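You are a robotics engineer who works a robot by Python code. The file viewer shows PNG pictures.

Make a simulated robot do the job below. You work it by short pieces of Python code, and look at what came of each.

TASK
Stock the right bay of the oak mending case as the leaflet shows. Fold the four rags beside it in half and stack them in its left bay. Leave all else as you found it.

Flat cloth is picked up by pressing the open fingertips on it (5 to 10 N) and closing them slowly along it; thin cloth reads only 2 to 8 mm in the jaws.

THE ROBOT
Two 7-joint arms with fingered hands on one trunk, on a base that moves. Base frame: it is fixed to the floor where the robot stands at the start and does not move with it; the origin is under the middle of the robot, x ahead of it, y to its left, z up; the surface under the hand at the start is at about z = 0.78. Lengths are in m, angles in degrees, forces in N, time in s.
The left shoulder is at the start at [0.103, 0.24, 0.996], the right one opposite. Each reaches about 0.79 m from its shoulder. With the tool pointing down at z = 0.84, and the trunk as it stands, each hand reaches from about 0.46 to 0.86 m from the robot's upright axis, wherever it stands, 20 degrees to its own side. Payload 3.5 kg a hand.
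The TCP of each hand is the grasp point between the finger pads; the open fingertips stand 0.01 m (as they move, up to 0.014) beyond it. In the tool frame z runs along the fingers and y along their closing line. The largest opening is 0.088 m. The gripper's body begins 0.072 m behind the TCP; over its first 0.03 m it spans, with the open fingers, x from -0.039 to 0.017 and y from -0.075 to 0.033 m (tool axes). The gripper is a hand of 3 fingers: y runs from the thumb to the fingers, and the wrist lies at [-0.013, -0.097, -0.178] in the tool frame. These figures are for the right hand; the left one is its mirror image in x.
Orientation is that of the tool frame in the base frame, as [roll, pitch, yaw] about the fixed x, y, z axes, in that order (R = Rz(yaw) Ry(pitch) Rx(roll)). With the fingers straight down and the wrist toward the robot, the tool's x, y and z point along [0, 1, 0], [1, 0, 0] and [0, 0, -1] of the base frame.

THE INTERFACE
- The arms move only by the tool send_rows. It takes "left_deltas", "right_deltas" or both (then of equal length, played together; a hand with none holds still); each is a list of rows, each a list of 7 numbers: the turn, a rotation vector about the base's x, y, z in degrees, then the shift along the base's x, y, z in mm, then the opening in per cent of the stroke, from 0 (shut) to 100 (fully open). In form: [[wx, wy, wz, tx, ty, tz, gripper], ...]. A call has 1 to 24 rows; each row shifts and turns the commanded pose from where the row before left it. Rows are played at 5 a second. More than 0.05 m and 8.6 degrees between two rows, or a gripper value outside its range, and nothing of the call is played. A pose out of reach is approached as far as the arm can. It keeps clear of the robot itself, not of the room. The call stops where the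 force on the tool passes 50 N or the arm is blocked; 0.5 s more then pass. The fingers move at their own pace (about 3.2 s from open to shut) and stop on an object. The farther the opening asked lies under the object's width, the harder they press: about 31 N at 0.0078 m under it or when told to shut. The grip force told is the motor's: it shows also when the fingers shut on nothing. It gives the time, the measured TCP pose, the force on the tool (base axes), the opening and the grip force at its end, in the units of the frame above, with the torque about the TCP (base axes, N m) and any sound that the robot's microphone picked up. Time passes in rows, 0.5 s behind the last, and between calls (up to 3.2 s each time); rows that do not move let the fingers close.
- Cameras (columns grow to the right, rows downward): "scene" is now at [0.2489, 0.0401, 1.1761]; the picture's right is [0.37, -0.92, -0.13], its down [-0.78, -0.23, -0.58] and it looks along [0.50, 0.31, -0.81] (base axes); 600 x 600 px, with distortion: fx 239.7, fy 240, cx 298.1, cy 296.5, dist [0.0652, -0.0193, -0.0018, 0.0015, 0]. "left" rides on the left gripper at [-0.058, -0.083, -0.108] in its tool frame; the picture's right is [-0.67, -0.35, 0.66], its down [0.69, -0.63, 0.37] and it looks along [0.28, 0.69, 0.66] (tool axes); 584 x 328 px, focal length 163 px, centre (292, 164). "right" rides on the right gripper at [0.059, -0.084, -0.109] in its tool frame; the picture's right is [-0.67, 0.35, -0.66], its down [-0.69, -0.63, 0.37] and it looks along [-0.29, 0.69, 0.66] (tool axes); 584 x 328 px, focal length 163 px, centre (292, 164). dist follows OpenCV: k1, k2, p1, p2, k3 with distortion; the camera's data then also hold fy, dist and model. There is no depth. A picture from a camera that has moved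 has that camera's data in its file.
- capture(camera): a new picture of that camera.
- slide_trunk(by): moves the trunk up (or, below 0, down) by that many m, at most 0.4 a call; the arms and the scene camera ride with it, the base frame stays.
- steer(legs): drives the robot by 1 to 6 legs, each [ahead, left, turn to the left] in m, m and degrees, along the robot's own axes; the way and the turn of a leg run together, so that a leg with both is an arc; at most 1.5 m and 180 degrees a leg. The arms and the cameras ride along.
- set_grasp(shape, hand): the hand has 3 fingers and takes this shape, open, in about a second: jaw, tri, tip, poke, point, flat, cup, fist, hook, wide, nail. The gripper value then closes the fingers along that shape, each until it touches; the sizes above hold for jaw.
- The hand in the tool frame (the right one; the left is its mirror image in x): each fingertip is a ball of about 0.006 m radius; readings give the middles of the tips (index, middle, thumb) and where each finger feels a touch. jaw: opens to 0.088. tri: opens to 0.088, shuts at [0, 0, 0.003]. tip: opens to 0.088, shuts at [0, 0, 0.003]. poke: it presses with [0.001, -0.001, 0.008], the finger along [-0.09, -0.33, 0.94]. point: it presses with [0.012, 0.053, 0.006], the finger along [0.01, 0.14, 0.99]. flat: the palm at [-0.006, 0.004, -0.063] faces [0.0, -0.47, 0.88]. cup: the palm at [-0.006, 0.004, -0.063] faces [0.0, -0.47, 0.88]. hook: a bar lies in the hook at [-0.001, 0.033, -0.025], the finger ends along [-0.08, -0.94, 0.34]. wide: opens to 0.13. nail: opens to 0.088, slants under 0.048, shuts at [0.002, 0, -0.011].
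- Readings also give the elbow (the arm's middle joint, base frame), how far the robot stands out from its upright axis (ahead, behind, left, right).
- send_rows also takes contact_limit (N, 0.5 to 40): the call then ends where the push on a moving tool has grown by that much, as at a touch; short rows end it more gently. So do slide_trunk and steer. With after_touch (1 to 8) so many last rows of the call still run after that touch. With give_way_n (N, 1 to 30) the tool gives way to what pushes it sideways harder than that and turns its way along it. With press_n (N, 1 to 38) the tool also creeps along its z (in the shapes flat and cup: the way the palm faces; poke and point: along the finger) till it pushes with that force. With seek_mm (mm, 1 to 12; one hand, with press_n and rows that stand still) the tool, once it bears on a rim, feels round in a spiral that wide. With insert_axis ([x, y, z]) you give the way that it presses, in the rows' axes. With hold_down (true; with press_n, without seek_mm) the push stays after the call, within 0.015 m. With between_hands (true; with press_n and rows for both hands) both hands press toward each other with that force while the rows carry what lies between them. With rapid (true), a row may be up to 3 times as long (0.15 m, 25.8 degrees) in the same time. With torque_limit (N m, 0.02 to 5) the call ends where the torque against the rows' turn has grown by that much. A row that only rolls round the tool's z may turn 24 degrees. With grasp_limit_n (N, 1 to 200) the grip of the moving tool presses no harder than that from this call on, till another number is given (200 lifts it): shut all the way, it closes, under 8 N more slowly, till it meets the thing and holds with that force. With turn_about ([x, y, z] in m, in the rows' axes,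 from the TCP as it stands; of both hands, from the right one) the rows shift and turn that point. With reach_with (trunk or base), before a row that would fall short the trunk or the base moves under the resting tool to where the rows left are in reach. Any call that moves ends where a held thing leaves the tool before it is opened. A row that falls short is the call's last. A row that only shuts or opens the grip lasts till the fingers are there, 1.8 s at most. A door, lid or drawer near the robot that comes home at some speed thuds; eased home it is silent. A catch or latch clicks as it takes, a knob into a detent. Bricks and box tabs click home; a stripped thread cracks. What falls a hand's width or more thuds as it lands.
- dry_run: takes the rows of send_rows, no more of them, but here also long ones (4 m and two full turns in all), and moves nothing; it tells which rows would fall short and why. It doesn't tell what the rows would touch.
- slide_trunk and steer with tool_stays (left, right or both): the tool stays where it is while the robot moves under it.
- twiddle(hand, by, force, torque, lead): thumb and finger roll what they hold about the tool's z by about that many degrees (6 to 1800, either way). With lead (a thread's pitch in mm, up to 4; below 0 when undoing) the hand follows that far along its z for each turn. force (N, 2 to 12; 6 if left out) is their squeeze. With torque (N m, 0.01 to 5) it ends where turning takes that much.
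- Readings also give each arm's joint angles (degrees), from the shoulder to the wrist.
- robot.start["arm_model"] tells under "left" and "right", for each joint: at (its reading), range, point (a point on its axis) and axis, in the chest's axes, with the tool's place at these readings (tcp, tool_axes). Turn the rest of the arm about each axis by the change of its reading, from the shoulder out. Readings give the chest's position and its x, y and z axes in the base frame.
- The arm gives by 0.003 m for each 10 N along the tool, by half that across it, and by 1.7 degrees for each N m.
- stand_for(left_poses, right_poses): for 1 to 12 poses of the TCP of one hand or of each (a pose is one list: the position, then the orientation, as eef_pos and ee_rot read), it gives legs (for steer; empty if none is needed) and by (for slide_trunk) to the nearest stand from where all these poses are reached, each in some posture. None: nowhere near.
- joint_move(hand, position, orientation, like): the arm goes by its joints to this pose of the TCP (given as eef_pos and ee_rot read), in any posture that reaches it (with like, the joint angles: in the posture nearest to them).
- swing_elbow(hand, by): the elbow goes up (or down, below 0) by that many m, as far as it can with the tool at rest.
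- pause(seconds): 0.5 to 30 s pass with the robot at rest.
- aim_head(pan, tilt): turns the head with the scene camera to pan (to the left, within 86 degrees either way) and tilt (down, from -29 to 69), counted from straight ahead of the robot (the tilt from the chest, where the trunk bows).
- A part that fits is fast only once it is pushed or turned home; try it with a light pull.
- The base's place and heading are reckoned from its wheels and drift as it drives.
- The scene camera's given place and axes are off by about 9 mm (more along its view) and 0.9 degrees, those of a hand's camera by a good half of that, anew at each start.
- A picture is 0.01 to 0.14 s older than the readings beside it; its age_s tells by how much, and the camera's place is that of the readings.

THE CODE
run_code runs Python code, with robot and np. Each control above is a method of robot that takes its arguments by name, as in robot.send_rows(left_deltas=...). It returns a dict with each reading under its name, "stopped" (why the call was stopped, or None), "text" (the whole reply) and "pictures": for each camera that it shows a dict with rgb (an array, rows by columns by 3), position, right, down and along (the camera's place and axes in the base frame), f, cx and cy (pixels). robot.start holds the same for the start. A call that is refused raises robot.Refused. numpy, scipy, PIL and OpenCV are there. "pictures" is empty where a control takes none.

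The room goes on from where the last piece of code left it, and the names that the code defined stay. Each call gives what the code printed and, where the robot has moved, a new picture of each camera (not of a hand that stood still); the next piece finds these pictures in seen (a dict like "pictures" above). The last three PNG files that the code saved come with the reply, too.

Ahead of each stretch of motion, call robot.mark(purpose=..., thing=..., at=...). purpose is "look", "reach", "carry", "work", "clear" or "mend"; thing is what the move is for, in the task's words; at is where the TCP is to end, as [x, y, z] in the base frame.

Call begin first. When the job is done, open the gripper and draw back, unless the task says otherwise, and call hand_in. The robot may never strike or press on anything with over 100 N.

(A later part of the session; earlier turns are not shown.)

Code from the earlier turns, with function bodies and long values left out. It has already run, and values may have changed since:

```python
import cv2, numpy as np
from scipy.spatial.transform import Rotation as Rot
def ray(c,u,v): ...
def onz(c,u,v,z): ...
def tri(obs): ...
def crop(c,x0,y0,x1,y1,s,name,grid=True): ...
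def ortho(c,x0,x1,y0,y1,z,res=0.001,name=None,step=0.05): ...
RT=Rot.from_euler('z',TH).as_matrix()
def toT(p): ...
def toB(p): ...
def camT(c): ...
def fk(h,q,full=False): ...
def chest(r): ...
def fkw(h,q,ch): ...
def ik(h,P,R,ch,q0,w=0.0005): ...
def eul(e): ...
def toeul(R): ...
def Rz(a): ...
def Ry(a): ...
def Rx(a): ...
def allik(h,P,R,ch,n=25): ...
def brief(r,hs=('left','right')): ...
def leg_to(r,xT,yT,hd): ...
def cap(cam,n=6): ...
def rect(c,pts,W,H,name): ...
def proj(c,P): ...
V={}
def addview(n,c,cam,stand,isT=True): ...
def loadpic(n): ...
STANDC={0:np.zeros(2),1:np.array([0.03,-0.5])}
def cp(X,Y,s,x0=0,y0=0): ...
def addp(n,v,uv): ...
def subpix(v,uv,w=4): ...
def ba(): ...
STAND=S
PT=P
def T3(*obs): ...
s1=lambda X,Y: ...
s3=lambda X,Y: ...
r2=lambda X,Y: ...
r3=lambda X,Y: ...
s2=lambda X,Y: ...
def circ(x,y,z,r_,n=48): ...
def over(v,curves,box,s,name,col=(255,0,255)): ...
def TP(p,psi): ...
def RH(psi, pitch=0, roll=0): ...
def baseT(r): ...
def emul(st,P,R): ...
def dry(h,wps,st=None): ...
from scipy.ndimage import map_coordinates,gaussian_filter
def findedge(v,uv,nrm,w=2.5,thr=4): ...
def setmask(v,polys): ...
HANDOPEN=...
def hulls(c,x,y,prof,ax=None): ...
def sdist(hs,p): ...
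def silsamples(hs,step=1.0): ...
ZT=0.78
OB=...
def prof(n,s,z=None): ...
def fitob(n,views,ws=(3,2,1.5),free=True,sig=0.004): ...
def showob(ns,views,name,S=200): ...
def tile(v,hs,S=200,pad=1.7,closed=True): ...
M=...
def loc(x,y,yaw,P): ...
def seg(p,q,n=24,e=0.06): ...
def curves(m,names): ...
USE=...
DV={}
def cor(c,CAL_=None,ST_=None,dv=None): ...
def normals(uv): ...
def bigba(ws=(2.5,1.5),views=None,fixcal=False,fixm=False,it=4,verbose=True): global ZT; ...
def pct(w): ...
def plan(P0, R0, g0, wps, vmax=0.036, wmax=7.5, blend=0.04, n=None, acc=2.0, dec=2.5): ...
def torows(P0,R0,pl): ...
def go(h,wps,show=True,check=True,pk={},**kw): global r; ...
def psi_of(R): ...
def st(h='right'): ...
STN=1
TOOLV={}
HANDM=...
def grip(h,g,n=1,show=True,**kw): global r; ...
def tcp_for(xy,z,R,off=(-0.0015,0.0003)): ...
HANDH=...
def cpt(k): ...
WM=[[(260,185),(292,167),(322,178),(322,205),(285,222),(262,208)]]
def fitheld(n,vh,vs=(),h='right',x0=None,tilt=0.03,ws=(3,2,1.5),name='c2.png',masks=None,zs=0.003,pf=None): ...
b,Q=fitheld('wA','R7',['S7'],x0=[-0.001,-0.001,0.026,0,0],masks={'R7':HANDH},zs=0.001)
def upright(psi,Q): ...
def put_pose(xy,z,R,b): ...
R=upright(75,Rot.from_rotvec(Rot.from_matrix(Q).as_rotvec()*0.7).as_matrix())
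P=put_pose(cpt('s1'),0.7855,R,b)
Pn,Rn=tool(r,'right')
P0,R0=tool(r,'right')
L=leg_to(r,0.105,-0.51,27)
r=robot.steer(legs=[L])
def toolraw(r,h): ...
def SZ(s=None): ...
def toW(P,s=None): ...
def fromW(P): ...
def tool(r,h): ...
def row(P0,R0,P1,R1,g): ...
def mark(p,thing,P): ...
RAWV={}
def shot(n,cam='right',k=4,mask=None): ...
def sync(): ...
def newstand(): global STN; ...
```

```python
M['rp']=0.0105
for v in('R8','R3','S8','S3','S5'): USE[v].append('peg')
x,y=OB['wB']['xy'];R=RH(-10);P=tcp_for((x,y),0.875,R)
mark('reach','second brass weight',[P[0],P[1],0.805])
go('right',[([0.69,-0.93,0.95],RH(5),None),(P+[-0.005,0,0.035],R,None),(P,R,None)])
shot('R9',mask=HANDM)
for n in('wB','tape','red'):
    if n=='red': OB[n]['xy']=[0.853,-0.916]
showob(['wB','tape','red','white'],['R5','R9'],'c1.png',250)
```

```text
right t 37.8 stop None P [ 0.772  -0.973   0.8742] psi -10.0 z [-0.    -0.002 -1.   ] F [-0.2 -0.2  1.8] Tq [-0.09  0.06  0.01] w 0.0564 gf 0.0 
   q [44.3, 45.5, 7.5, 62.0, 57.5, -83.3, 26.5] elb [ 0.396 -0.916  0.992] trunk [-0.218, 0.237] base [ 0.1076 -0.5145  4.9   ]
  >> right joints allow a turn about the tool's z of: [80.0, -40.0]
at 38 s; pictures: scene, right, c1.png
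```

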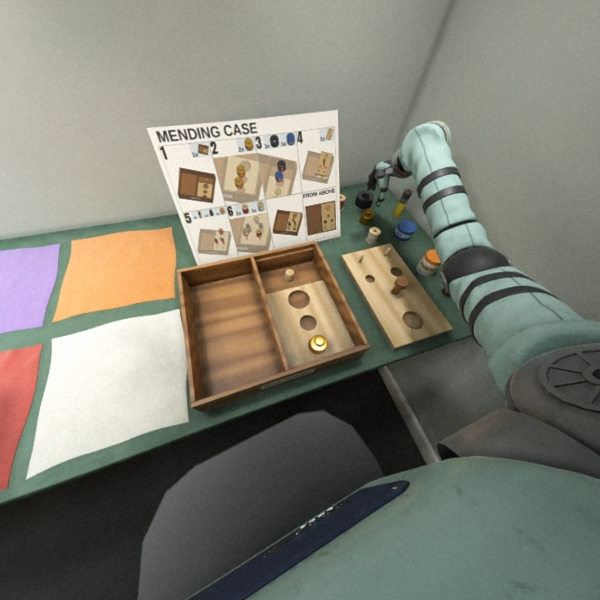

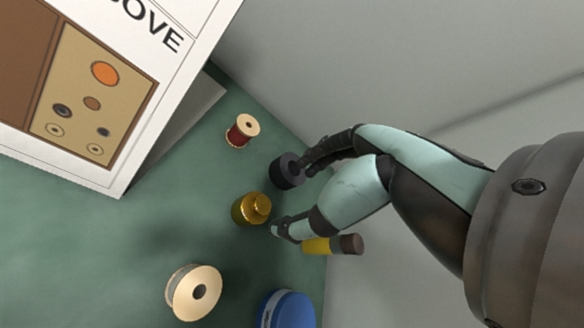

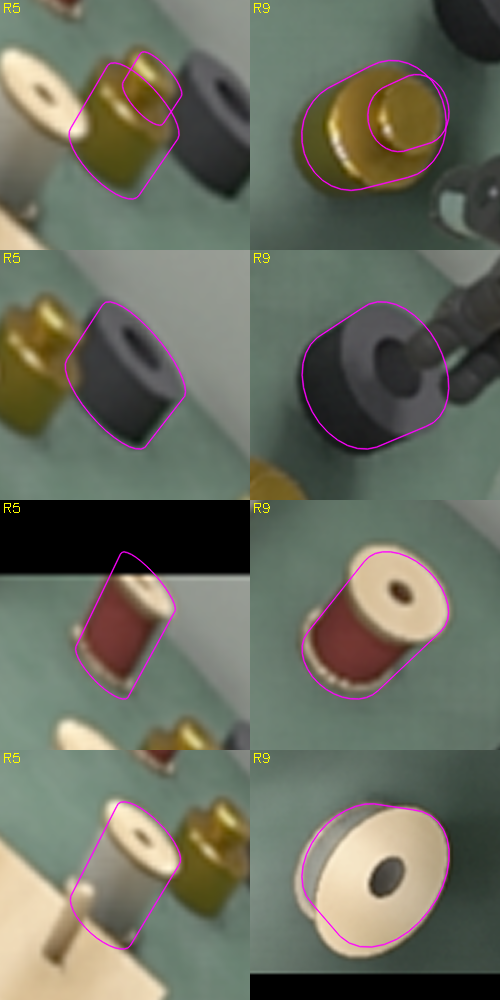

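```python
_prof0=prof
def prof(n,s,z=None):
    z=ZT if z is None else z
    if len(s)==3: return [(s[0],z,s[0],z+.003),(s[2],z,s[2],z+s[1]),(s[0],z+s[1]-.003,s[0],z+s[1])]
    return _prof0(n,s,z)
shot('S9','scene',mask=[[(365,190),(378,160),(420,115),(460,130),(600,350),(520,400),(440,270),(400,180),(385,210),(376,208)]])
for n in('white','red'): OB[n]['s']=[0.016,0.042,0.0138]
OB['tin']['s']=[0.025,0.034];OB['tin']['xy']=[0.686,-1.061]
OB['wB']['s']=[0.0182,0.030,0.0105,0.042]
for n,vs in dict(wB=['S5','R3','R5','R9','S9'],tin=['S5','R5','R9','S9'],tube=['S1','S5','R5','R9','S9'],tape=['S5','R5','R9','S9'],white=['S3','S5','R3','R5','R9','S9'],red=['R9']).items():
    if n=='red': OB[n]['s']=list(OB['white']['s'])
    fitob(n,vs,free=n not in('red',),sig=0.002)
showob(['wB','tape','red','white','tin','tube'],['R5','R9','S9','R8'],'c1.png',190)
R=RH(-10);P=tcp_for(OB['wB']['xy'],ZT+0.0255,R,(-0.0012,-0.0005))
go('right',[(P+[0,0,0.03],R,None),(P,R,None)],pk=dict(vmax=0.022))
grip('right',0,n=1,grasp_limit_n=20)
```

```text
wB [ 0.7693 -0.9715  0.0181  0.0307  0.0108  0.0435] {'S5': 50, 'R3': 40, 'R5': 74, 'R9': 121, 'S9': 51}
tin [ 0.6856 -1.0588  0.0211  0.0372] {'S5': 54, 'R5': 66, 'R9': 82, 'S9': 57}
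tube [ 0.7652 -1.0838  0.011   0.0885] {'S1': 57, 'S5': 70, 'R5': 77, 'R9': 105, 'S9': 55}
tape [ 0.8525 -1.0062  0.0274  0.0299] {'S5': 57, 'R5': 72, 'R9': 88, 'S9': 41}
white [ 0.6878 -0.9493  0.0161  0.041   0.0148] {'S3': 44, 'S5': 43, 'R3': 39, 'R5': 73, 'R9': 182, 'S9': 50}
red [ 0.8558 -0.915   0.0161  0.041   0.0148] {'R9': 98}
right t 39.1 stop None P [ 0.7704 -0.9701  0.8061] psi -10.0 z [-0.    -0.002 -1.   ] F [ 1.2 -0.2  2.4] Tq [0.   0.3  0.11] w 0.0564 gf 0.1 
   q [41.6, 42.1, 5.5, 55.8, 52.8, -71.1, 20.8] elb [ 0.389 -0.906  0.972] trunk [-0.218, 0.237] base [ 0.1076 -0.5145  4.9   ]
  >> right joints allow a turn about the tool's z of: [70.0, -40.0]
right t 41.0 stop None P [ 0.7703 -0.9704  0.8057] psi -10.0 z [-0.    -0.002 -1.   ] F [ 0.7 -0.3  1.7] Tq [-0.08  0.3   0.11] w 0.0291 gf 19.3 
   q [41.6, 42.1, 5.5, 55.8, 52.8, -71.0, 20.8] elb [ 0.389 -0.906  0.972] trunk [-0.218, 0.237] base [ 0.1076 -0.5145  4.9   ]
  >> right_touch: [[0.004, 0.016, 0.0024], [-0.0079, 0.0172, 0.0031], [-0.0001, -0.0192, 0.001]]
  >> right joints allow a turn about the tool's z of: [70.0, -40.0]
   tips [[0.0048, 0.0199, 0.0039], [-0.0091, 0.021, 0.0025], [0.0001, -0.0231, 0.0018]]
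at 41 s; pictures: scene, right, c1.png
```

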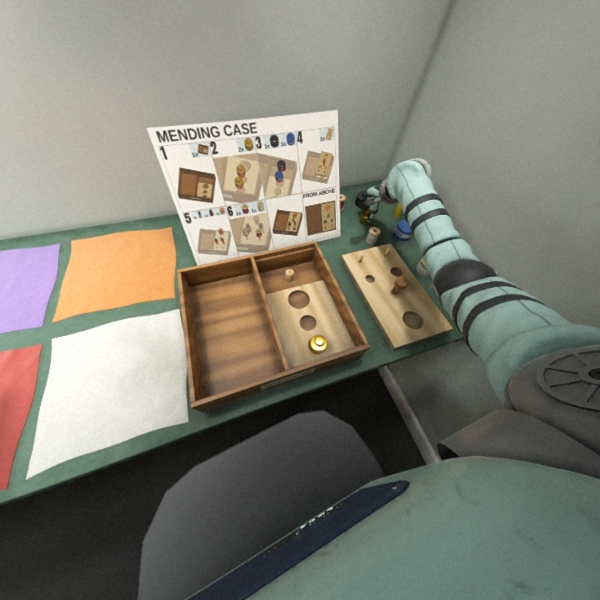

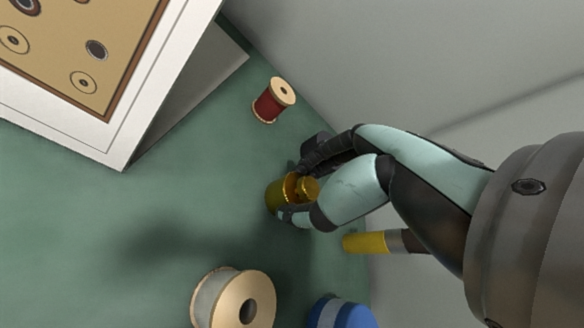

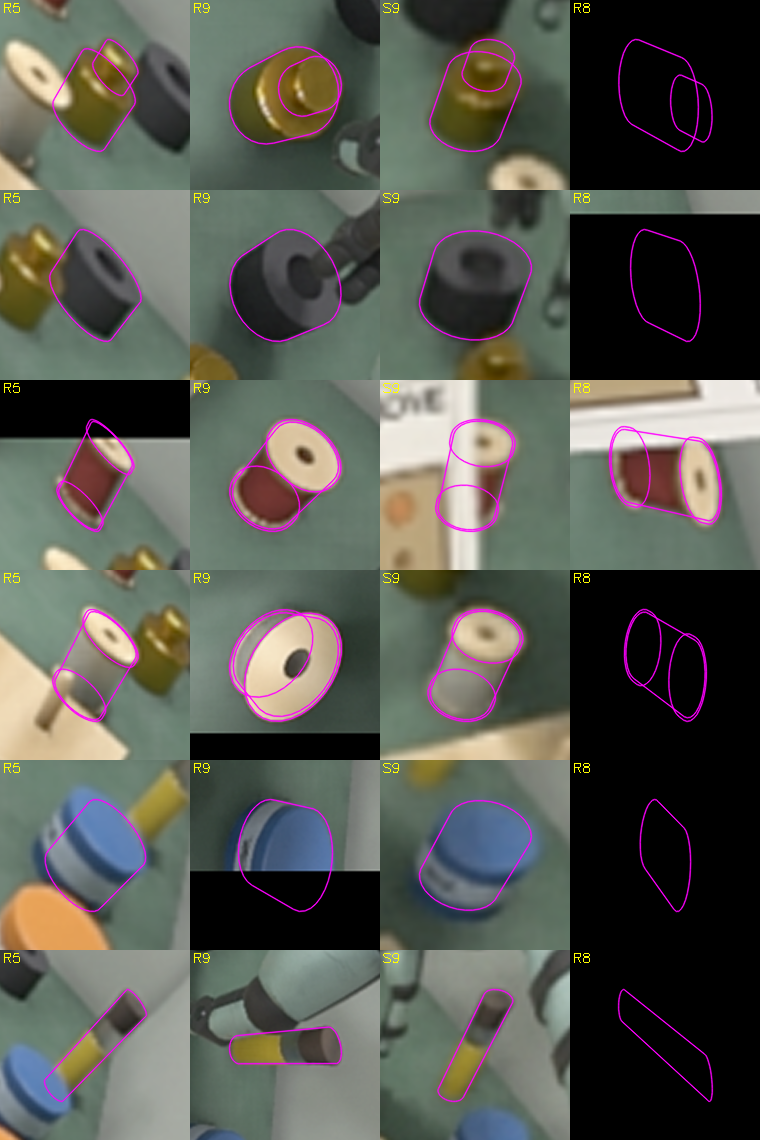

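```python
P0,R0=tool(r,'right');zg=P0[2]-ZT
R=RH(75);P=tcp_for(cpt('s2'),0.878,R)
mark('carry','second brass weight',[P[0],P[1],0.813])
go('right',[(P0+[0,0,0.05],R0,None),(P0+[-0.05,0.01,0.11],RH(-3),None),(P+[0.03,-0.05,0.04],RH(62),None),(P,R,None)]);
shot('R10',mask=HANDH+WM);shot('S10','scene')
USE['R10']='p2 p3 Ri Fo Fi Ro Bi peg'.split()
bigba((2,1.5),verbose=False);sync();print(DV['R10'],STAND[2],cpt('s2'))
b,Q=fitheld('wB','R10',['S10'],x0=[-0.001,-0.001,zg,0,0],masks={'R10':HANDH},zs=0.001)
over('R10',list(curves(M,USE['R10']).values()),(150,100,420,328),4,'c3.png');
```

```text
right t 44.9 stop None P [ 0.4773 -0.6656  0.8781] psi 74.7 z [-0.001 -0.003 -1.   ] F [-0.1 -1.1 -2.4] Tq [0.08 0.   0.05] w 0.0276 gf 19.9 
   q [16.6, 39.9, -5.0, 133.3, 104.8, -111.8, 13.5] elb [ 0.276 -0.924  0.908] trunk [-0.218, 0.237] base [ 0.1076 -0.5145  4.9   ]
  >> right_touch: [[0.0038, 0.0175, 0.0027], [-0.0088, 0.0169, 0.0033], [0.0003, -0.0191, 0.0029]]
  >> right joints allow a turn about the tool's z of: [30.0, -250.0]
[-0.0002  0.001   0.0001 -0.0005  0.0001 -0.    ] [0.0004 0.0001 0.0005] [ 0.4791 -0.6657]
held: at grip [-1.7035  0.7957 26.1126] tilt [ 0.4348 -0.0901] bottom [-1.7441  0.5995 26.1118] {'R10': 71, 'S10': 64}
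at 45 s; pictures: scene, right, c2.png, c3.png
```

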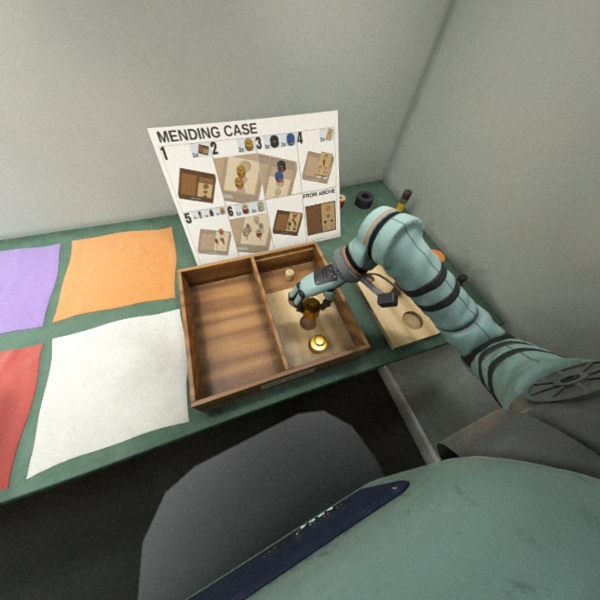

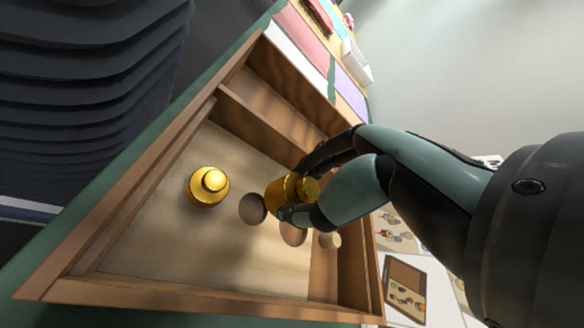

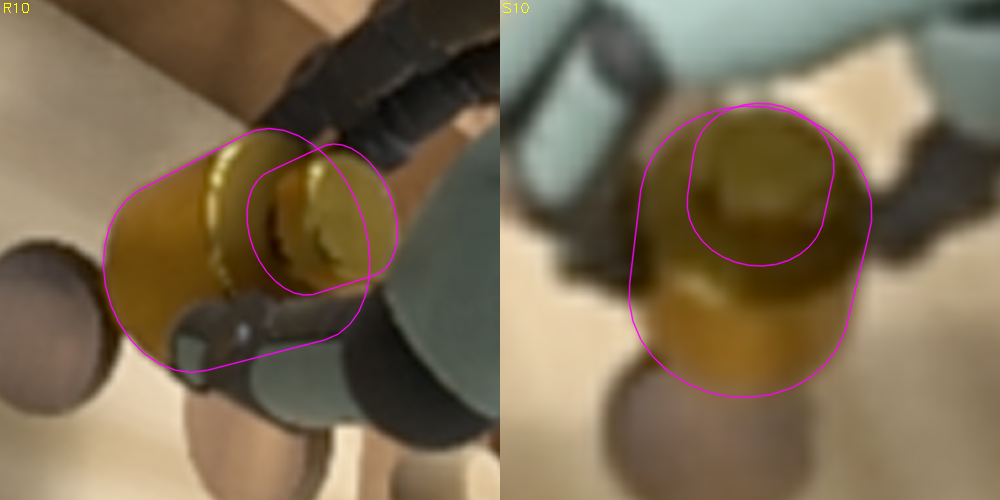

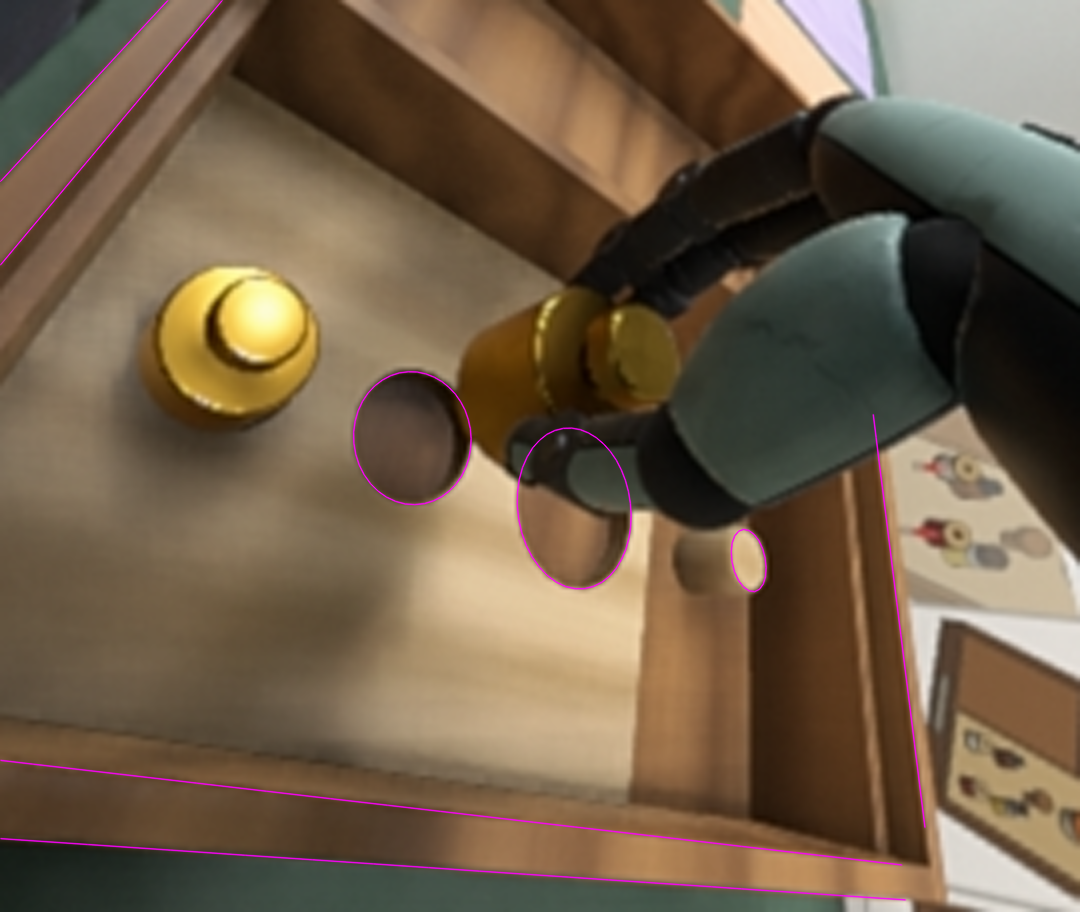

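```python
def seat(xy,ztop,zfloor,R,b,lim=6,clear=0.005,h='right',pre=0.02):
    P=put_pose(xy,ztop+clear,R,b)
    go(h,[(P+[0,0,pre],R,None),(P,R,None)],pk=dict(vmax=0.02),show=False)
    Pn,Rn=tool(r,h);print('above',Pn+Rn@b)
    go(h,[(put_pose(xy,zfloor-0.0025,R,b),R,None)],pk=dict(vmax=0.005),contact_limit=lim)
    Pn,Rn=tool(r,h);print('bottom',Pn+Rn@b,'aim',xy,zfloor)
b[:2]=b[:2]*0.7+0.3*np.array([-0.0011,-0.0003])
seat(cpt('s2'),M['zp'],0.788,RH(75),b)
```

```text
above [ 0.4783 -0.6654  0.8046]
right t 47.5 stop None P [ 0.4777 -0.6659  0.8135] psi 75.2 z [-0.004 -0.002 -1.   ] F [ 0.6 -1.7  3.2] Tq [0.05 0.02 0.08] w 0.0279 gf 20.2 
   q [9.6, 31.6, -5.9, 127.0, 94.6, -108.7, -0.6] elb [ 0.236 -0.895  0.877] trunk [-0.218, 0.237] base [ 0.1076 -0.5145  4.9   ]
  >> right_touch: [[0.004, 0.0168, 0.0031], [-0.0093, 0.0175, 0.003], [0.0003, -0.0191, 0.0023]]
  >> right joints allow a turn about the tool's z of: [100.0, -250.0]
bottom [ 0.4791 -0.666   0.7874] aim [ 0.4791 -0.6657] 0.788
at 48 s; pictures: scene, right
```

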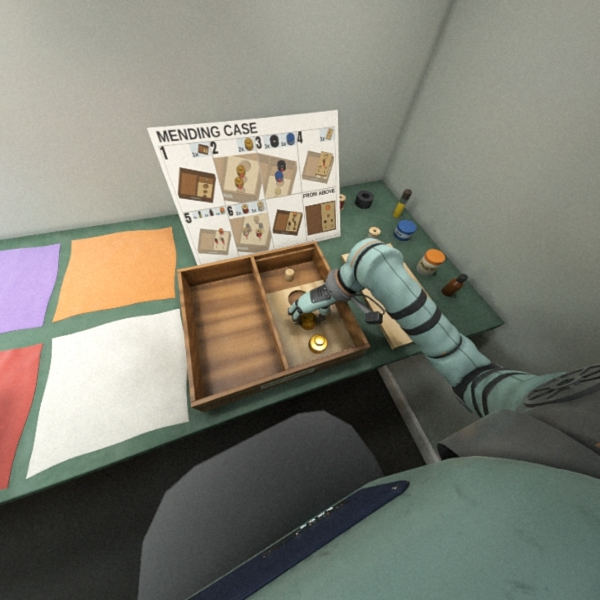

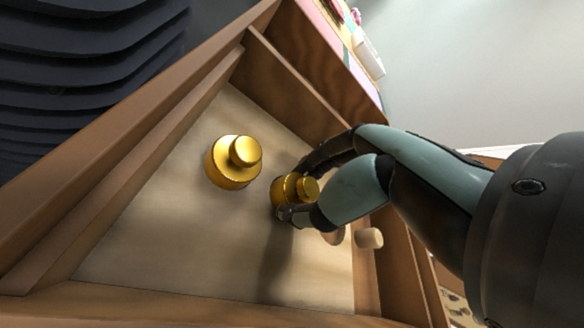

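```python
def dry(h,wps,g=60):
    P0,R0=tool(r,h);rows=[]
    for P,R in wps: rows.append(row(P0,R0,P,R,g));P0,R0=np.array(P),R
    return robot.dry_run(**{h+'_deltas':rows})['text'].split('\n')[0]
x,y=OB['tape']['xy']
for psi in(-10,-22,-30):
    for z in(0.95,0.88,0.806):
        print(psi,z,dry('right',[([0.5,-0.7,0.93],RH(60)),([0.7,-0.93,0.95],RH(0)),([x,y,z],RH(psi))]))
x,y=OB['red']['xy']
for psi in(10,0,-10):
    print('red',psi,dry('right',[([0.5,-0.7,0.93],RH(60)),([0.7,-0.93,0.95],RH(0)),([x,y,0.815],RH(psi))]))
def shoulder(r,h='right'):
    c,C=chest(r);return toW(toT(c+C@np.array([0.031,-0.2387 if h=='right' else 0.2387,0.0])))
print(shoulder(r))
```

```text
-10 0.95 right hand would fall short: row 3 (row 3: the arm is stretched; short by 0.022 m and 1.0 degrees; the last pose is in reach with the trunk moved by -0.1 m; with reach_with the robot looks for a place from which the rows are in reach)
-10 0.88 right hand would fall short: row 3 (row 3: the arm is stretched; short by 0.029 m and 2.0 degrees; the last pose is in reach with the trunk moved by -0.1 m; with reach_with the robot looks for a place from which the rows are in reach)
-10 0.806 right hand would fall short: row 3 (row 3: the arm is stretched; short by 0.049 m and 2.0 degrees; the last pose is in reach with the trunk moved by -0.2 m; with reach_with the robot looks for a place from which the rows are in reach)
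-22 0.95 right hand would fall short: row 3 (row 3: the arm is stretched; short by 0.016 m and 2.0 degrees; the last pose is in reach with the trunk moved by -0.05 m; with reach_with the robot looks for a place from which the rows are in reach)
-22 0.88 right hand would fall short: row 3 (row 3: the arm is stretched; short by 0.023 m and 3.0 degrees; the last pose is in reach with the trunk moved by -0.05 m; with reach_with the robot looks for a place from which the rows are in reach)
-22 0.806 right hand would fall short: row 3 (row 3: the arm is stretched; short by 0.043 m and 4.0 degrees; the last pose is in reach with the trunk moved by -0.15 m; with reach_with the robot looks for a place from which the rows are in reach)
-30 0.95 right hand would fall short: row 3 (row 3: the arm is stretched; short by 0.015 m and 3.0 degrees; the last pose is in reach with the trunk moved by -0.05 m; with reach_with the robot looks for a place from which the rows are in reach)
-30 0.88 right hand would fall short: row 3 (row 3: the arm is stretched; short by 0.021 m and 3.0 degrees; the last pose is in reach with the trunk moved by -0.15 m; with reach_with the robot looks for a place from which the rows are in reach)
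-30 0.806 right hand would fall short: row 3 (row 3: the arm is stretched; short by 0.04 m and 5.0 degrees; the last pose is in reach with the trunk moved by -0.15 m; with reach_with the robot looks for a place from which the rows are in reach)
red 10 right hand would fall short: row 3 (row 3: the arm is stretched; short by 0.029 m and 1.0 degrees; the last pose is in reach with the trunk moved by -0.15 m; with reach_with the robot looks for a place from which the rows are in reach)
red 0 right hand would fall short: row 3 (row 3: the arm is stretched; short by 0.02 m and 0.0 degrees; the last pose is in reach with the trunk moved by -0.1 m; with reach_with the robot looks for a place from which the rows are in reach)
red -10 right hand would fall short: row 3 (row 3: the arm is stretched; short by 0.013 m and 1.0 degrees; the last pose is in reach with the trunk moved by -0.1 m; with reach_with the robot looks for a place from which the rows are in reach)
[ 0.1743 -0.7445  1.1356]
at 48 s; pictures: scene
```

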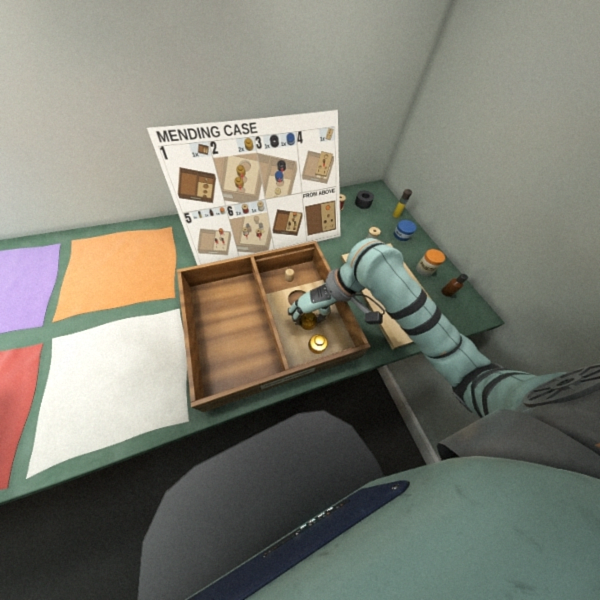

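```python
c=cor('S0');o=toW(toT([-0.0015,-0.0034,0]),0);Z=Rz(-(0.1-22+np.degrees(STAND[0][2])))
for uv in[(276,490),(308,493),(418,552),(443,567),(243,517)]:
    print('S0',uv,[(Z@(onz(c,*uv,z)-o))[:2].round(3) for z in(0.9,0.8,0.7,0.6)])
c=cor('S1')
for uv in[(265,553),(294,553),(332,573)]:
    print('S1',uv,[(Z@(onz(c,*uv,z)-o))[:2].round(3) for z in(0.9,0.8,0.7,0.6)])
def sil(v,uvs,bx,by,hd):
    c=cor(v);Z=Rz(-hd);p=Z@(c['position']-[bx,by,0])
    for uv in uvs:
        d=Z@ray(c,*uv);t=(0.09-p[1])/d[1];print(v,uv,(p+t*d).round(3))
sil('R7',[(184,10),(176,40),(168,75),(160,110),(154,135)],0.0314,-0.5033,-0.4)
sil('R10',[(194,8),(184,45),(176,75),(168,105)],0.108,-0.5145,4.9)
crop(V['R7'],0,0,260,240,4,'c1.png');crop(V['R10'],0,0,260,240,4,'c2.png')
```

```text
S0 (276, 490) [array([0.229, 0.098]), array([0.216, 0.116]), array([0.204, 0.134]), array([0.191, 0.151])]
S0 (308, 493) [array([0.238, 0.072]), array([0.229, 0.08 ]), array([0.22 , 0.088]), array([0.21 , 0.096])]
S0 (418, 552) [array([ 0.239, -0.012]), array([ 0.231, -0.036]), array([ 0.222, -0.061]), array([ 0.214, -0.085])]
S0 (443, 567) [array([ 0.239, -0.028]), array([ 0.23 , -0.059]), array([ 0.221, -0.089]), array([ 0.212, -0.119])]
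S0 (243, 517) [array([0.203, 0.117]), array([0.181, 0.141]), array([0.158, 0.166]), array([0.136, 0.191])]
S1 (265, 553) [array([ 0.238, -0.078]), array([ 0.231, -0.084]), array([ 0.223, -0.09 ]), array([ 0.215, -0.096])]
S1 (294, 553) [array([ 0.226, -0.097]), array([ 0.214, -0.11 ]), array([ 0.201, -0.123]), array([ 0.189, -0.136])]
S1 (332, 573) [array([ 0.201, -0.117]), array([ 0.18 , -0.137]), array([ 0.158, -0.156]), array([ 0.137, -0.176])]
R7 (184, 10) [0.184 0.09  0.792]
R7 (176, 40) [0.182 0.09  0.735]
R7 (168, 75) [0.181 0.09  0.648]
R7 (160, 110) [0.179 0.09  0.519]
R7 (154, 135) [0.177 0.09  0.38 ]
R10 (194, 8) [0.181 0.09  0.8  ]
R10 (184, 45) [0.18 0.09 0.73]
R10 (176, 75) [0.18  0.09  0.653]
R10 (168, 105) [0.178 0.09  0.544]
at 48 s; pictures: c1.png, c2.png
```

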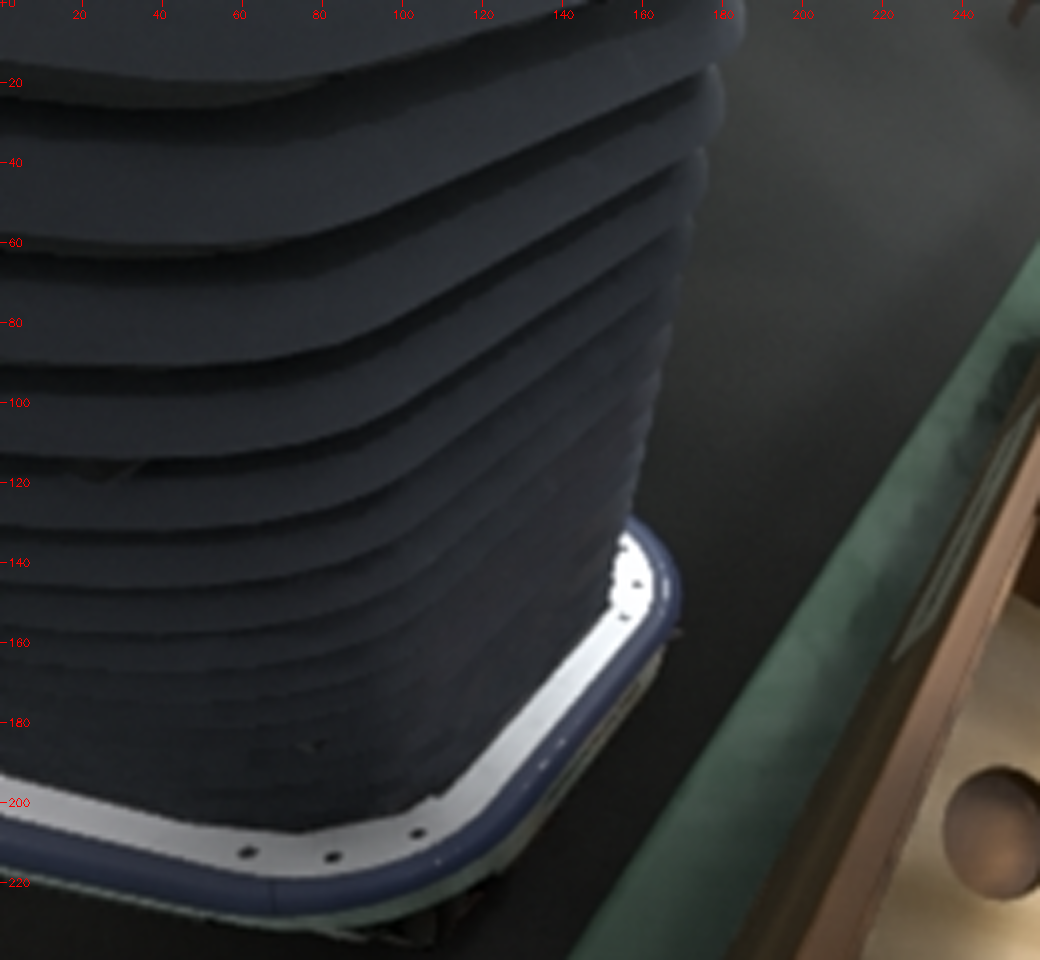

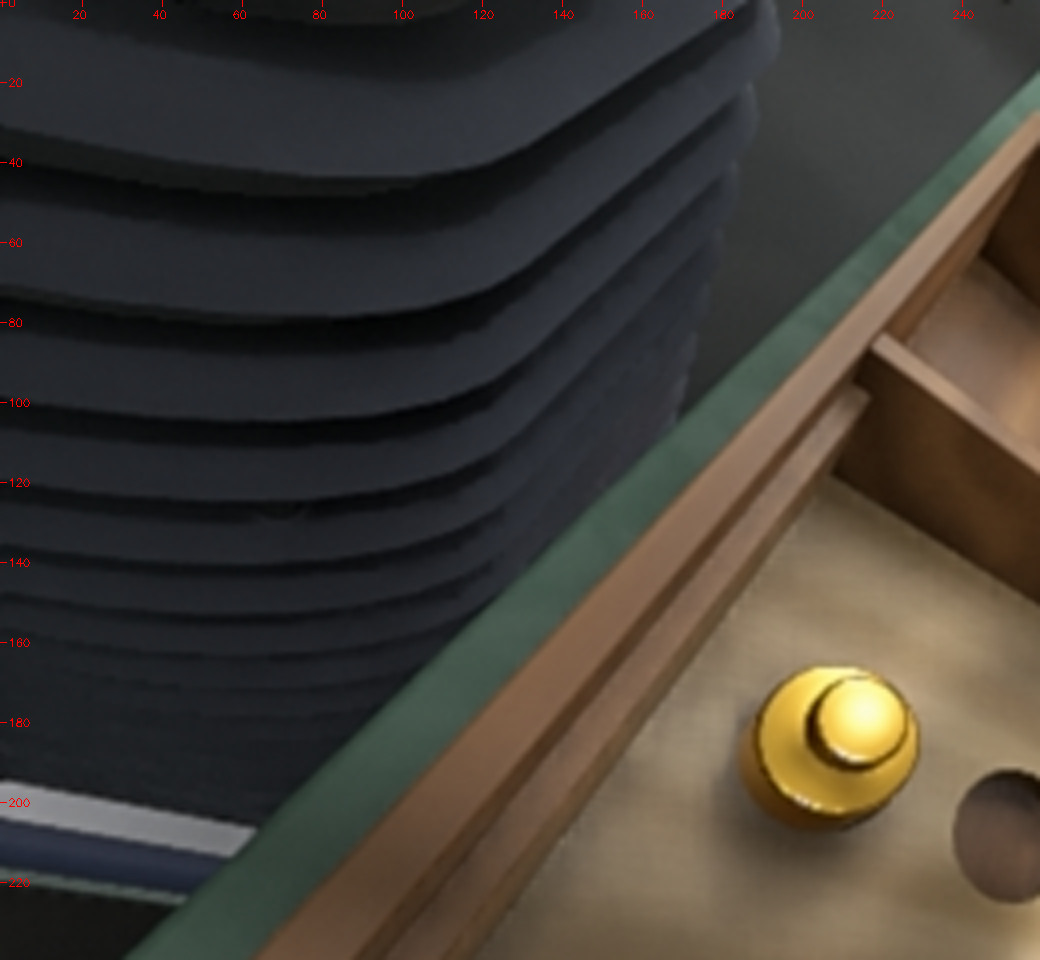

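```python
def leg_to(r,xT,yT,hd):
    x,y,h=r['robot x, y, heading'];t=toB(fromW([xT,yT,0]))[:2]-[x,y];dth=hd+22-np.degrees(STAND[STN][2])-h
    v=Rz(-(h+dth/2))[:2,:2]@t;a=np.radians(dth)/2
    if abs(a)>1e-6: v=v*a/np.sin(a)
    return [float(v[0]),float(v[1]),float(dth)]
P0,R0=tool(r,'right')
mark('clear','second brass weight',P0+[0,0,0.1])
grip('right',pct(0.056),show=False)
x,y=OB['tape']['xy']
mark('reach','tape roll',[x,y,0.805])
go('right',[(P0+[0,0,0.06],R0,pct(0.058)),([0.56,-0.76,0.94],RH(50),pct(0.066)),([0.74,-0.96,0.94],RH(-12),pct(0.076))])
L=leg_to(r,0.10,-0.57,30);print(L)
r=robot.steer(legs=[L],tool_stays='right');st();brief(r,['left']);newstand();print(shoulder(r))
```

```text
right t 53.5 stop None P [ 0.7402 -0.9599  0.9375] psi -12.3 z [ 0.005 -0.003 -1.   ] F [-0.8 -0.3  0. ] Tq [ 0.07 -0.04  0.14] w 0.076 gf 0.1 
   q [40.7, 50.1, 8.5, 78.5, 65.7, -99.0, 42.5] elb [ 0.378 -0.939  0.997] trunk [-0.217, 0.237] base [ 0.1076 -0.5145  4.9   ]
  >> right joints allow a turn about the tool's z of: [100.0, -70.0]
[-0.02451685520594695, -0.0510737079373527, 25.072236579788466]
right t 57.6 stop None P [ 0.7395 -0.964   0.9366] psi -12.3 z [ 0.003 -0.002 -1.   ] F [0.3 0.1 1. ] Tq [ 0.07  0.05 -0.05] w 0.076 gf 0.0 
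   q [0.0, 54.3, 45.2, 98.4, 74.0, -106.4, 51.7] elb [ 0.39  -0.974  0.975] trunk [-0.217, 0.237] base [ 0.0983 -0.5704 29.7   ]
t 57.6 stopped None base [0.3048, -0.4921, 51.7] out [0.48, 0.26, 0.61, 0.72] trunk [-0.217, 0.237]
left [0.2638, 0.0699, 1.0168] [-179.9, 0.0, 141.6] F [0.4, 0.9, 1.7] T [-0.18, -0.03, -0.04] w 0.0877 gf 0.0 q [-15.2, 96.2, 32.1, 127.7, 98.3, -75.0, 62.7] elb [-0.076, -0.101, 1.177]
[ 0.2595 -0.7514  1.1351]
at 58 s; pictures: scene, right, left
```

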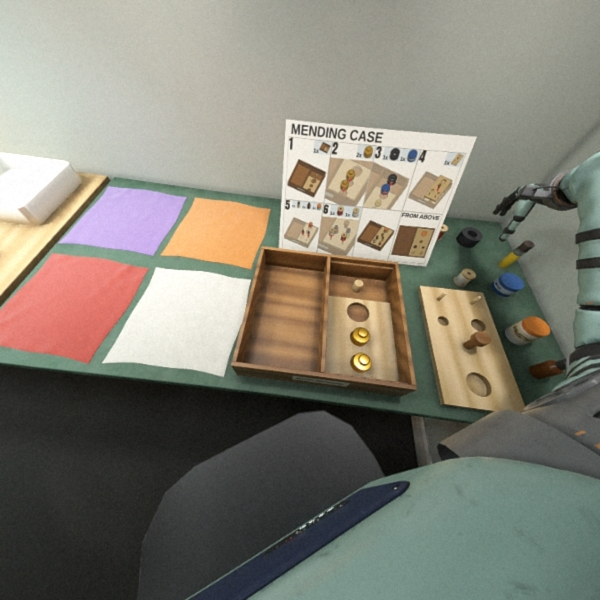

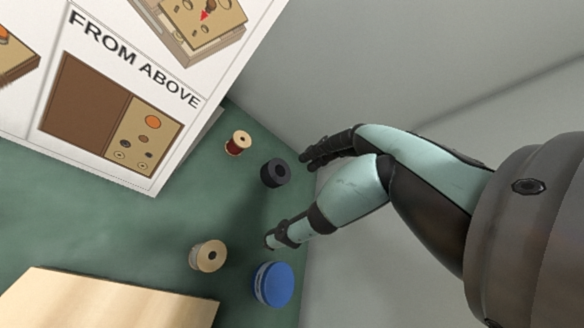

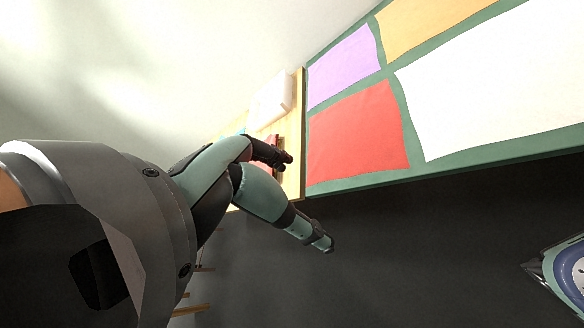

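```python
shot('R11',mask=HANDOPEN);shot('S11','scene')
USE['S11']='p3 peg Ro Ri Li Bo Bi Fo tj tt tb tB tF tR tL'.split();USE['R11']='tB tL tR'.split()
addp('tBL','R11',subpix('R11',(30,266.5),3));addp('lBR','R11',subpix('R11',(154,198),3))
for n in('lTR','lTL','wBR','wFR','wFL','wBL','oFR','oBR','rFR','vBR'):
    addp(n,'S11',subpix('S11',tuple(proj(cor('S11'),PT[n])[0]),3))
bigba((3,2,1.5));sync()
def chroma(v,nm):
    c=dict(V[v]);a=c['rgb'].astype(np.float32);g=(a[...,2]-a[...,1])/(a.sum(-1)+20)*3
    c['sm']=np.repeat(gaussian_filter(np.clip(g,-0.15,0.12)*500,0.4)[...,None],3,-1);V[nm]=c;DV[nm]=DV.get(v)
fitob('tape',['S5','R5','R9','S9','R11','S11'],sig=0.002)
crop(V['R11'],240,140,320,320,6,'c1.png')
showob(['tape','tin','white','red'],['R5','R11','S11'],'c2.png',250)
x,y=OB['tape']['xy']
for psi in(-10,-22):
    print(psi,dry('right',[([x,y,0.88],RH(psi)),([x,y,0.806],RH(psi))]))
```

```text
{'S0': (22, 0.09), 'R0': (28, 0.2), 'S1': (276, 0.26), 'S2': (34, 0.08), 'R2': (103, 0.28), 'R1': (32, 0.16), 'S3': (468, 0.09), 'R3': (352, 0.12), 'L3': (26, 0.14), 'S4': (403, 0.09), 'R5': (106, 0.11), 'S5': (428, 0.1), 'R6': (97, 0.15), 'R7': (163, 0.14), 'R8': (176, 0.12), 'S8': (352, 0.09), 'R10': (161, 0.15), 'R11': (18, 0.07), 'S11': (362, 0.09)}
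scene [-0.2367 -0.7484 -0.2219] [-1.9294 -3.4389 18.6066 -0.2916] sd [0.4962 0.6629 0.8759]
right [-0.529   0.2314  0.5011] [-6.0041  2.8426  1.4543  1.0909] sd [0.6014 0.4551 0.7196]
left [-0.0591 -0.3674 -0.103 ] [ -2.2716   0.7681 -11.3953  -0.6967] sd [1.3573 1.319  1.5514]
stands {0: array([ 0.0033, -0.0049, -0.0071]), 1: array([ 0., -0., -0.]), 2: array([0.0004, 0.0001, 0.0005]), 3: array([-0.0001,  0.0005,  0.0099])}
ZT 0.7799 {'cx': 0.521, 'cy': -0.6658, 'cyaw': -0.0036, 'a': 0.1443, 'b': 0.0805, 't': 0.0076, 'zc': 0.8507, 'zp': 0.7994, 's1': -0.1, 's2': -0.0419, 's3': 0.0251, 's4': 0.1, 'r1': 0.0198, 'r3': 0.0266, 'rp': 0.011, 'zpeg': 0.8162, 'tx': 0.5057, 'ty': -0.9079, 'tyaw': 0.0008, 'ta': 0.143, 'tb': 0.0788, 'tz': 0.7982, 'hj': -0.0954, 'rj': 0.024, 'hs': 0.0447, 'hy': 0.04, 'rt': 0.0119, 'rb': 0.0154, 'kx': -0.01, 'kz': 0.847, 'kr': 0.015, 'ux': 0.52, 'uy': -0.666, 'uyaw': 3.1416, 'uz': 0.85} sd {'cx': np.float64(0.48), 'cy': np.float64(0.4), 'zp': np.float64(1.01)}
dv {'S8': [0.2, -0.0, -0.2], 'R10': [-0.5, 0.1, -0.0], 'R11': [0.1, 0.1, 0.0], 'S11': [-0.1, -0.1, -0.1]}
tape [ 0.8527 -1.006   0.0275  0.0298] {'S5': 57, 'R5': 72, 'R9': 88, 'S9': 42, 'R11': 96, 'S11': 72}
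-10 every row is in reach
-22 every row is in reach
at 58 s; pictures: scene, c1.png, c2.png
```

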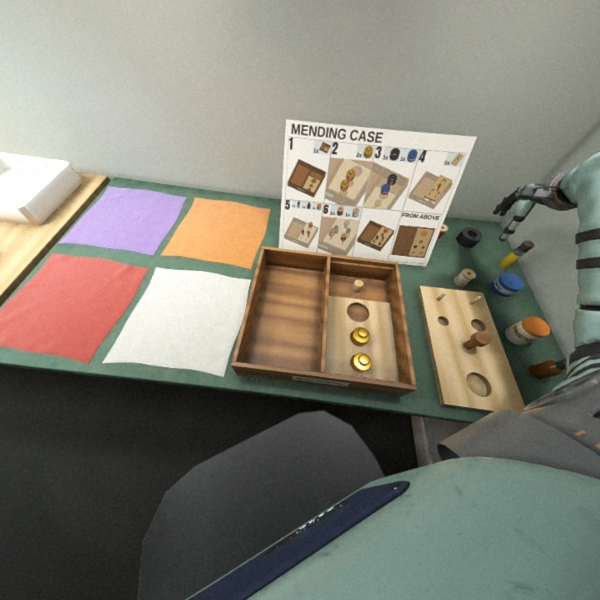

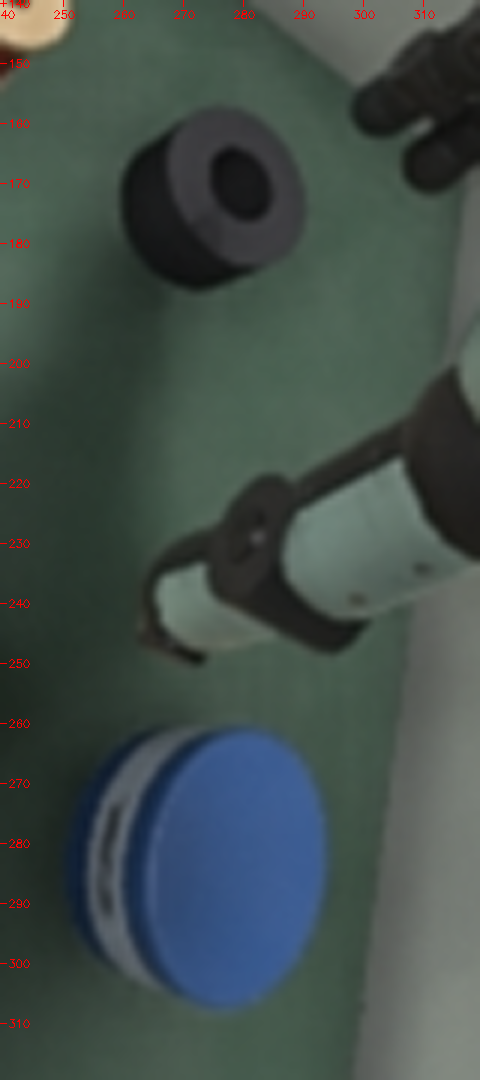

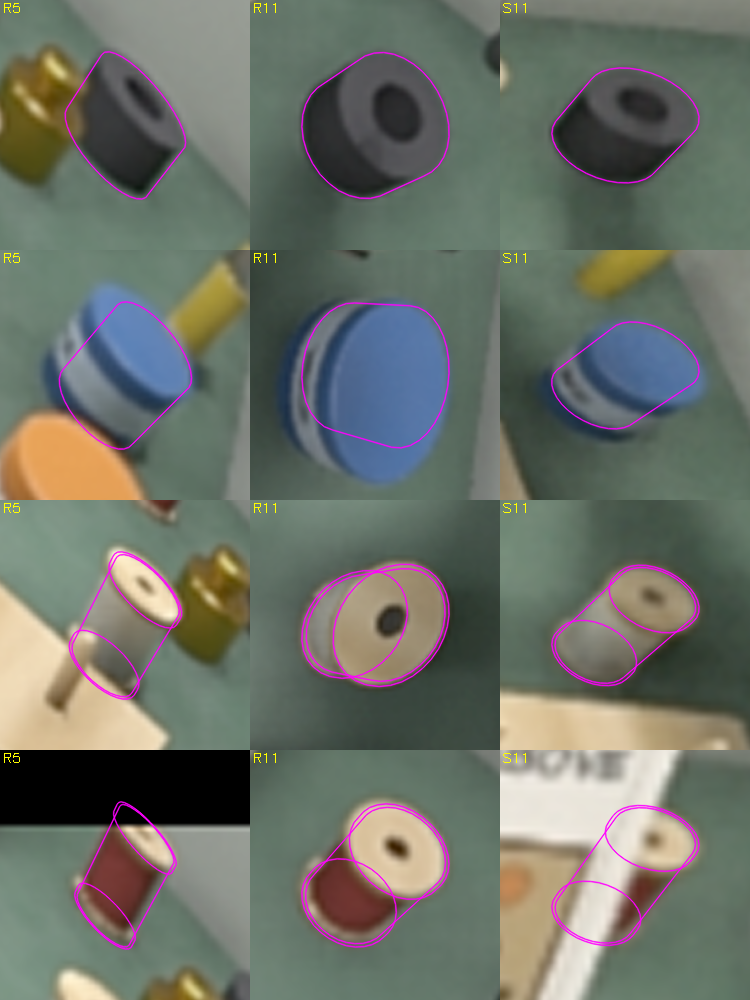

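```python
R=RH(-16);P=tcp_for(OB['tape']['xy'],ZT+0.023,R,(-0.0015,0.0))
mark('reach','tape roll',P)
go('right',[(P+[-0.01,0.003,0.085],R,None),(P+[0,0,0.045],R,None)],pk=dict(vmax=0.03))
shot('R12',mask=HANDM);showob(['tape'],['R12'],'c1.png',400)
```

```text
right t 60.4 stop None P [ 0.8523 -1.0038  0.8478] psi -15.8 z [-0.002  0.004 -1.   ] F [ 0.9 -0.5  1.4] Tq [0.07 0.21 0.05] w 0.076 gf 0.0 
   q [22.2, 58.2, 30.2, 53.0, 55.8, -74.8, 26.8] elb [ 0.473 -0.925  0.999] trunk [-0.217, 0.237] base [ 0.0982 -0.5704 29.7   ]
  >> right joints allow a turn about the tool's z of: [70.0, -30.0]
at 60 s; pictures: scene, right, c1.png
```

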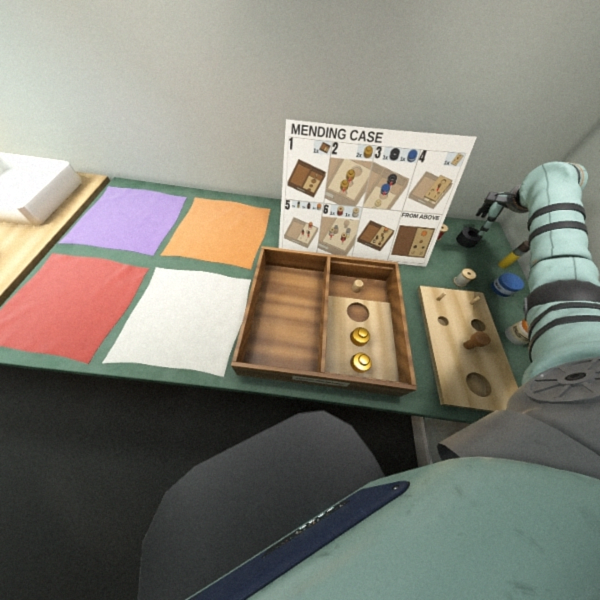

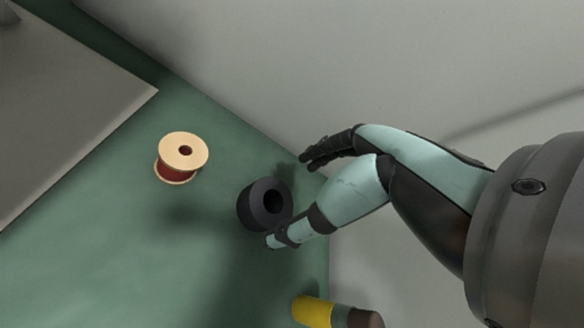

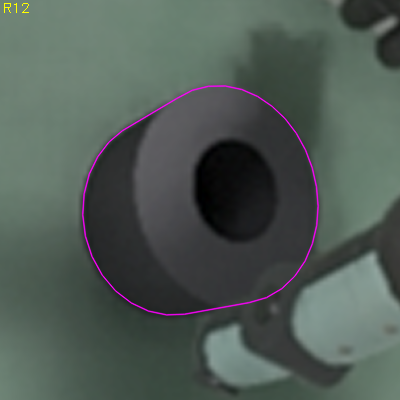

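```python
go('right',[(P,R,None)],pk=dict(vmax=0.02),show=False)
grip('right',0,n=1,grasp_limit_n=15)
assert 'right_touch' in r and len(r['right_touch'])>=2
P0,R0=tool(r,'right');zg=P0[2]-ZT
R=RH(85);P=tcp_for(cpt('s4'),0.885,R)
mark('carry','tape roll',[P[0],P[1],0.811])
go('right',[(P0+[0,0,0.055],R0,None),([0.72,-0.95,0.92],RH(0),None),(P+[0.005,-0.07,0.035],RH(68),None),(P,R,None)]);
TM=[[(252,190),(280,165),(322,170),(322,215),(285,228),(256,215)]]
shot('R13',mask=HANDM+TM);shot('S13','scene')
USE['R13']='p3 Ri Ro Bi Li'.split()
```

```text
right t 63.7 stop None P [ 0.8532 -1.0048  0.8028] psi -15.8 z [-0.001 -0.005 -1.   ] F [ 0.1 -0.4  0.9] Tq [0.01 0.01 0.1 ] w 0.0453 gf 15.2 
   q [23.4, 56.0, 27.9, 46.5, 52.5, -65.9, 22.0] elb [ 0.476 -0.916  0.99 ] trunk [-0.217, 0.237] base [ 0.0982 -0.5704 29.7   ]
  >> right_touch: [[0.0047, 0.0246, 0.0036], [-0.0091, 0.0231, 0.0033], [-0.0009, -0.0273, 0.002]]
  >> right joints allow a turn about the tool's z of: [60.0, -30.0]
   tips [[0.0059, 0.0282, 0.002], [-0.0098, 0.0273, 0.0034], [0.0, -0.0313, 0.002]]
right t 68.7 stop None P [ 0.6193 -0.6659  0.8847] psi 84.8 z [-0.003  0.007 -1.   ] F [-0.3 -0.5  1.2] Tq [-0.03 -0.13 -0.04] w 0.044 gf 14.4 
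   q [8.4, 49.3, 16.4, 116.0, 113.5, -107.2, -1.3] elb [ 0.413 -0.931  0.943] trunk [-0.217, 0.237] base [ 0.0982 -0.5704 29.7   ]
  >> right_touch: [[0.0035, 0.0247, 0.0027], [-0.0092, 0.0223, 0.0046], [-0.0006, -0.0282, 0.0035]]
  >> right joints allow a turn about the tool's z of: [100.0, -240.0]
at 69 s; pictures: scene, right
```

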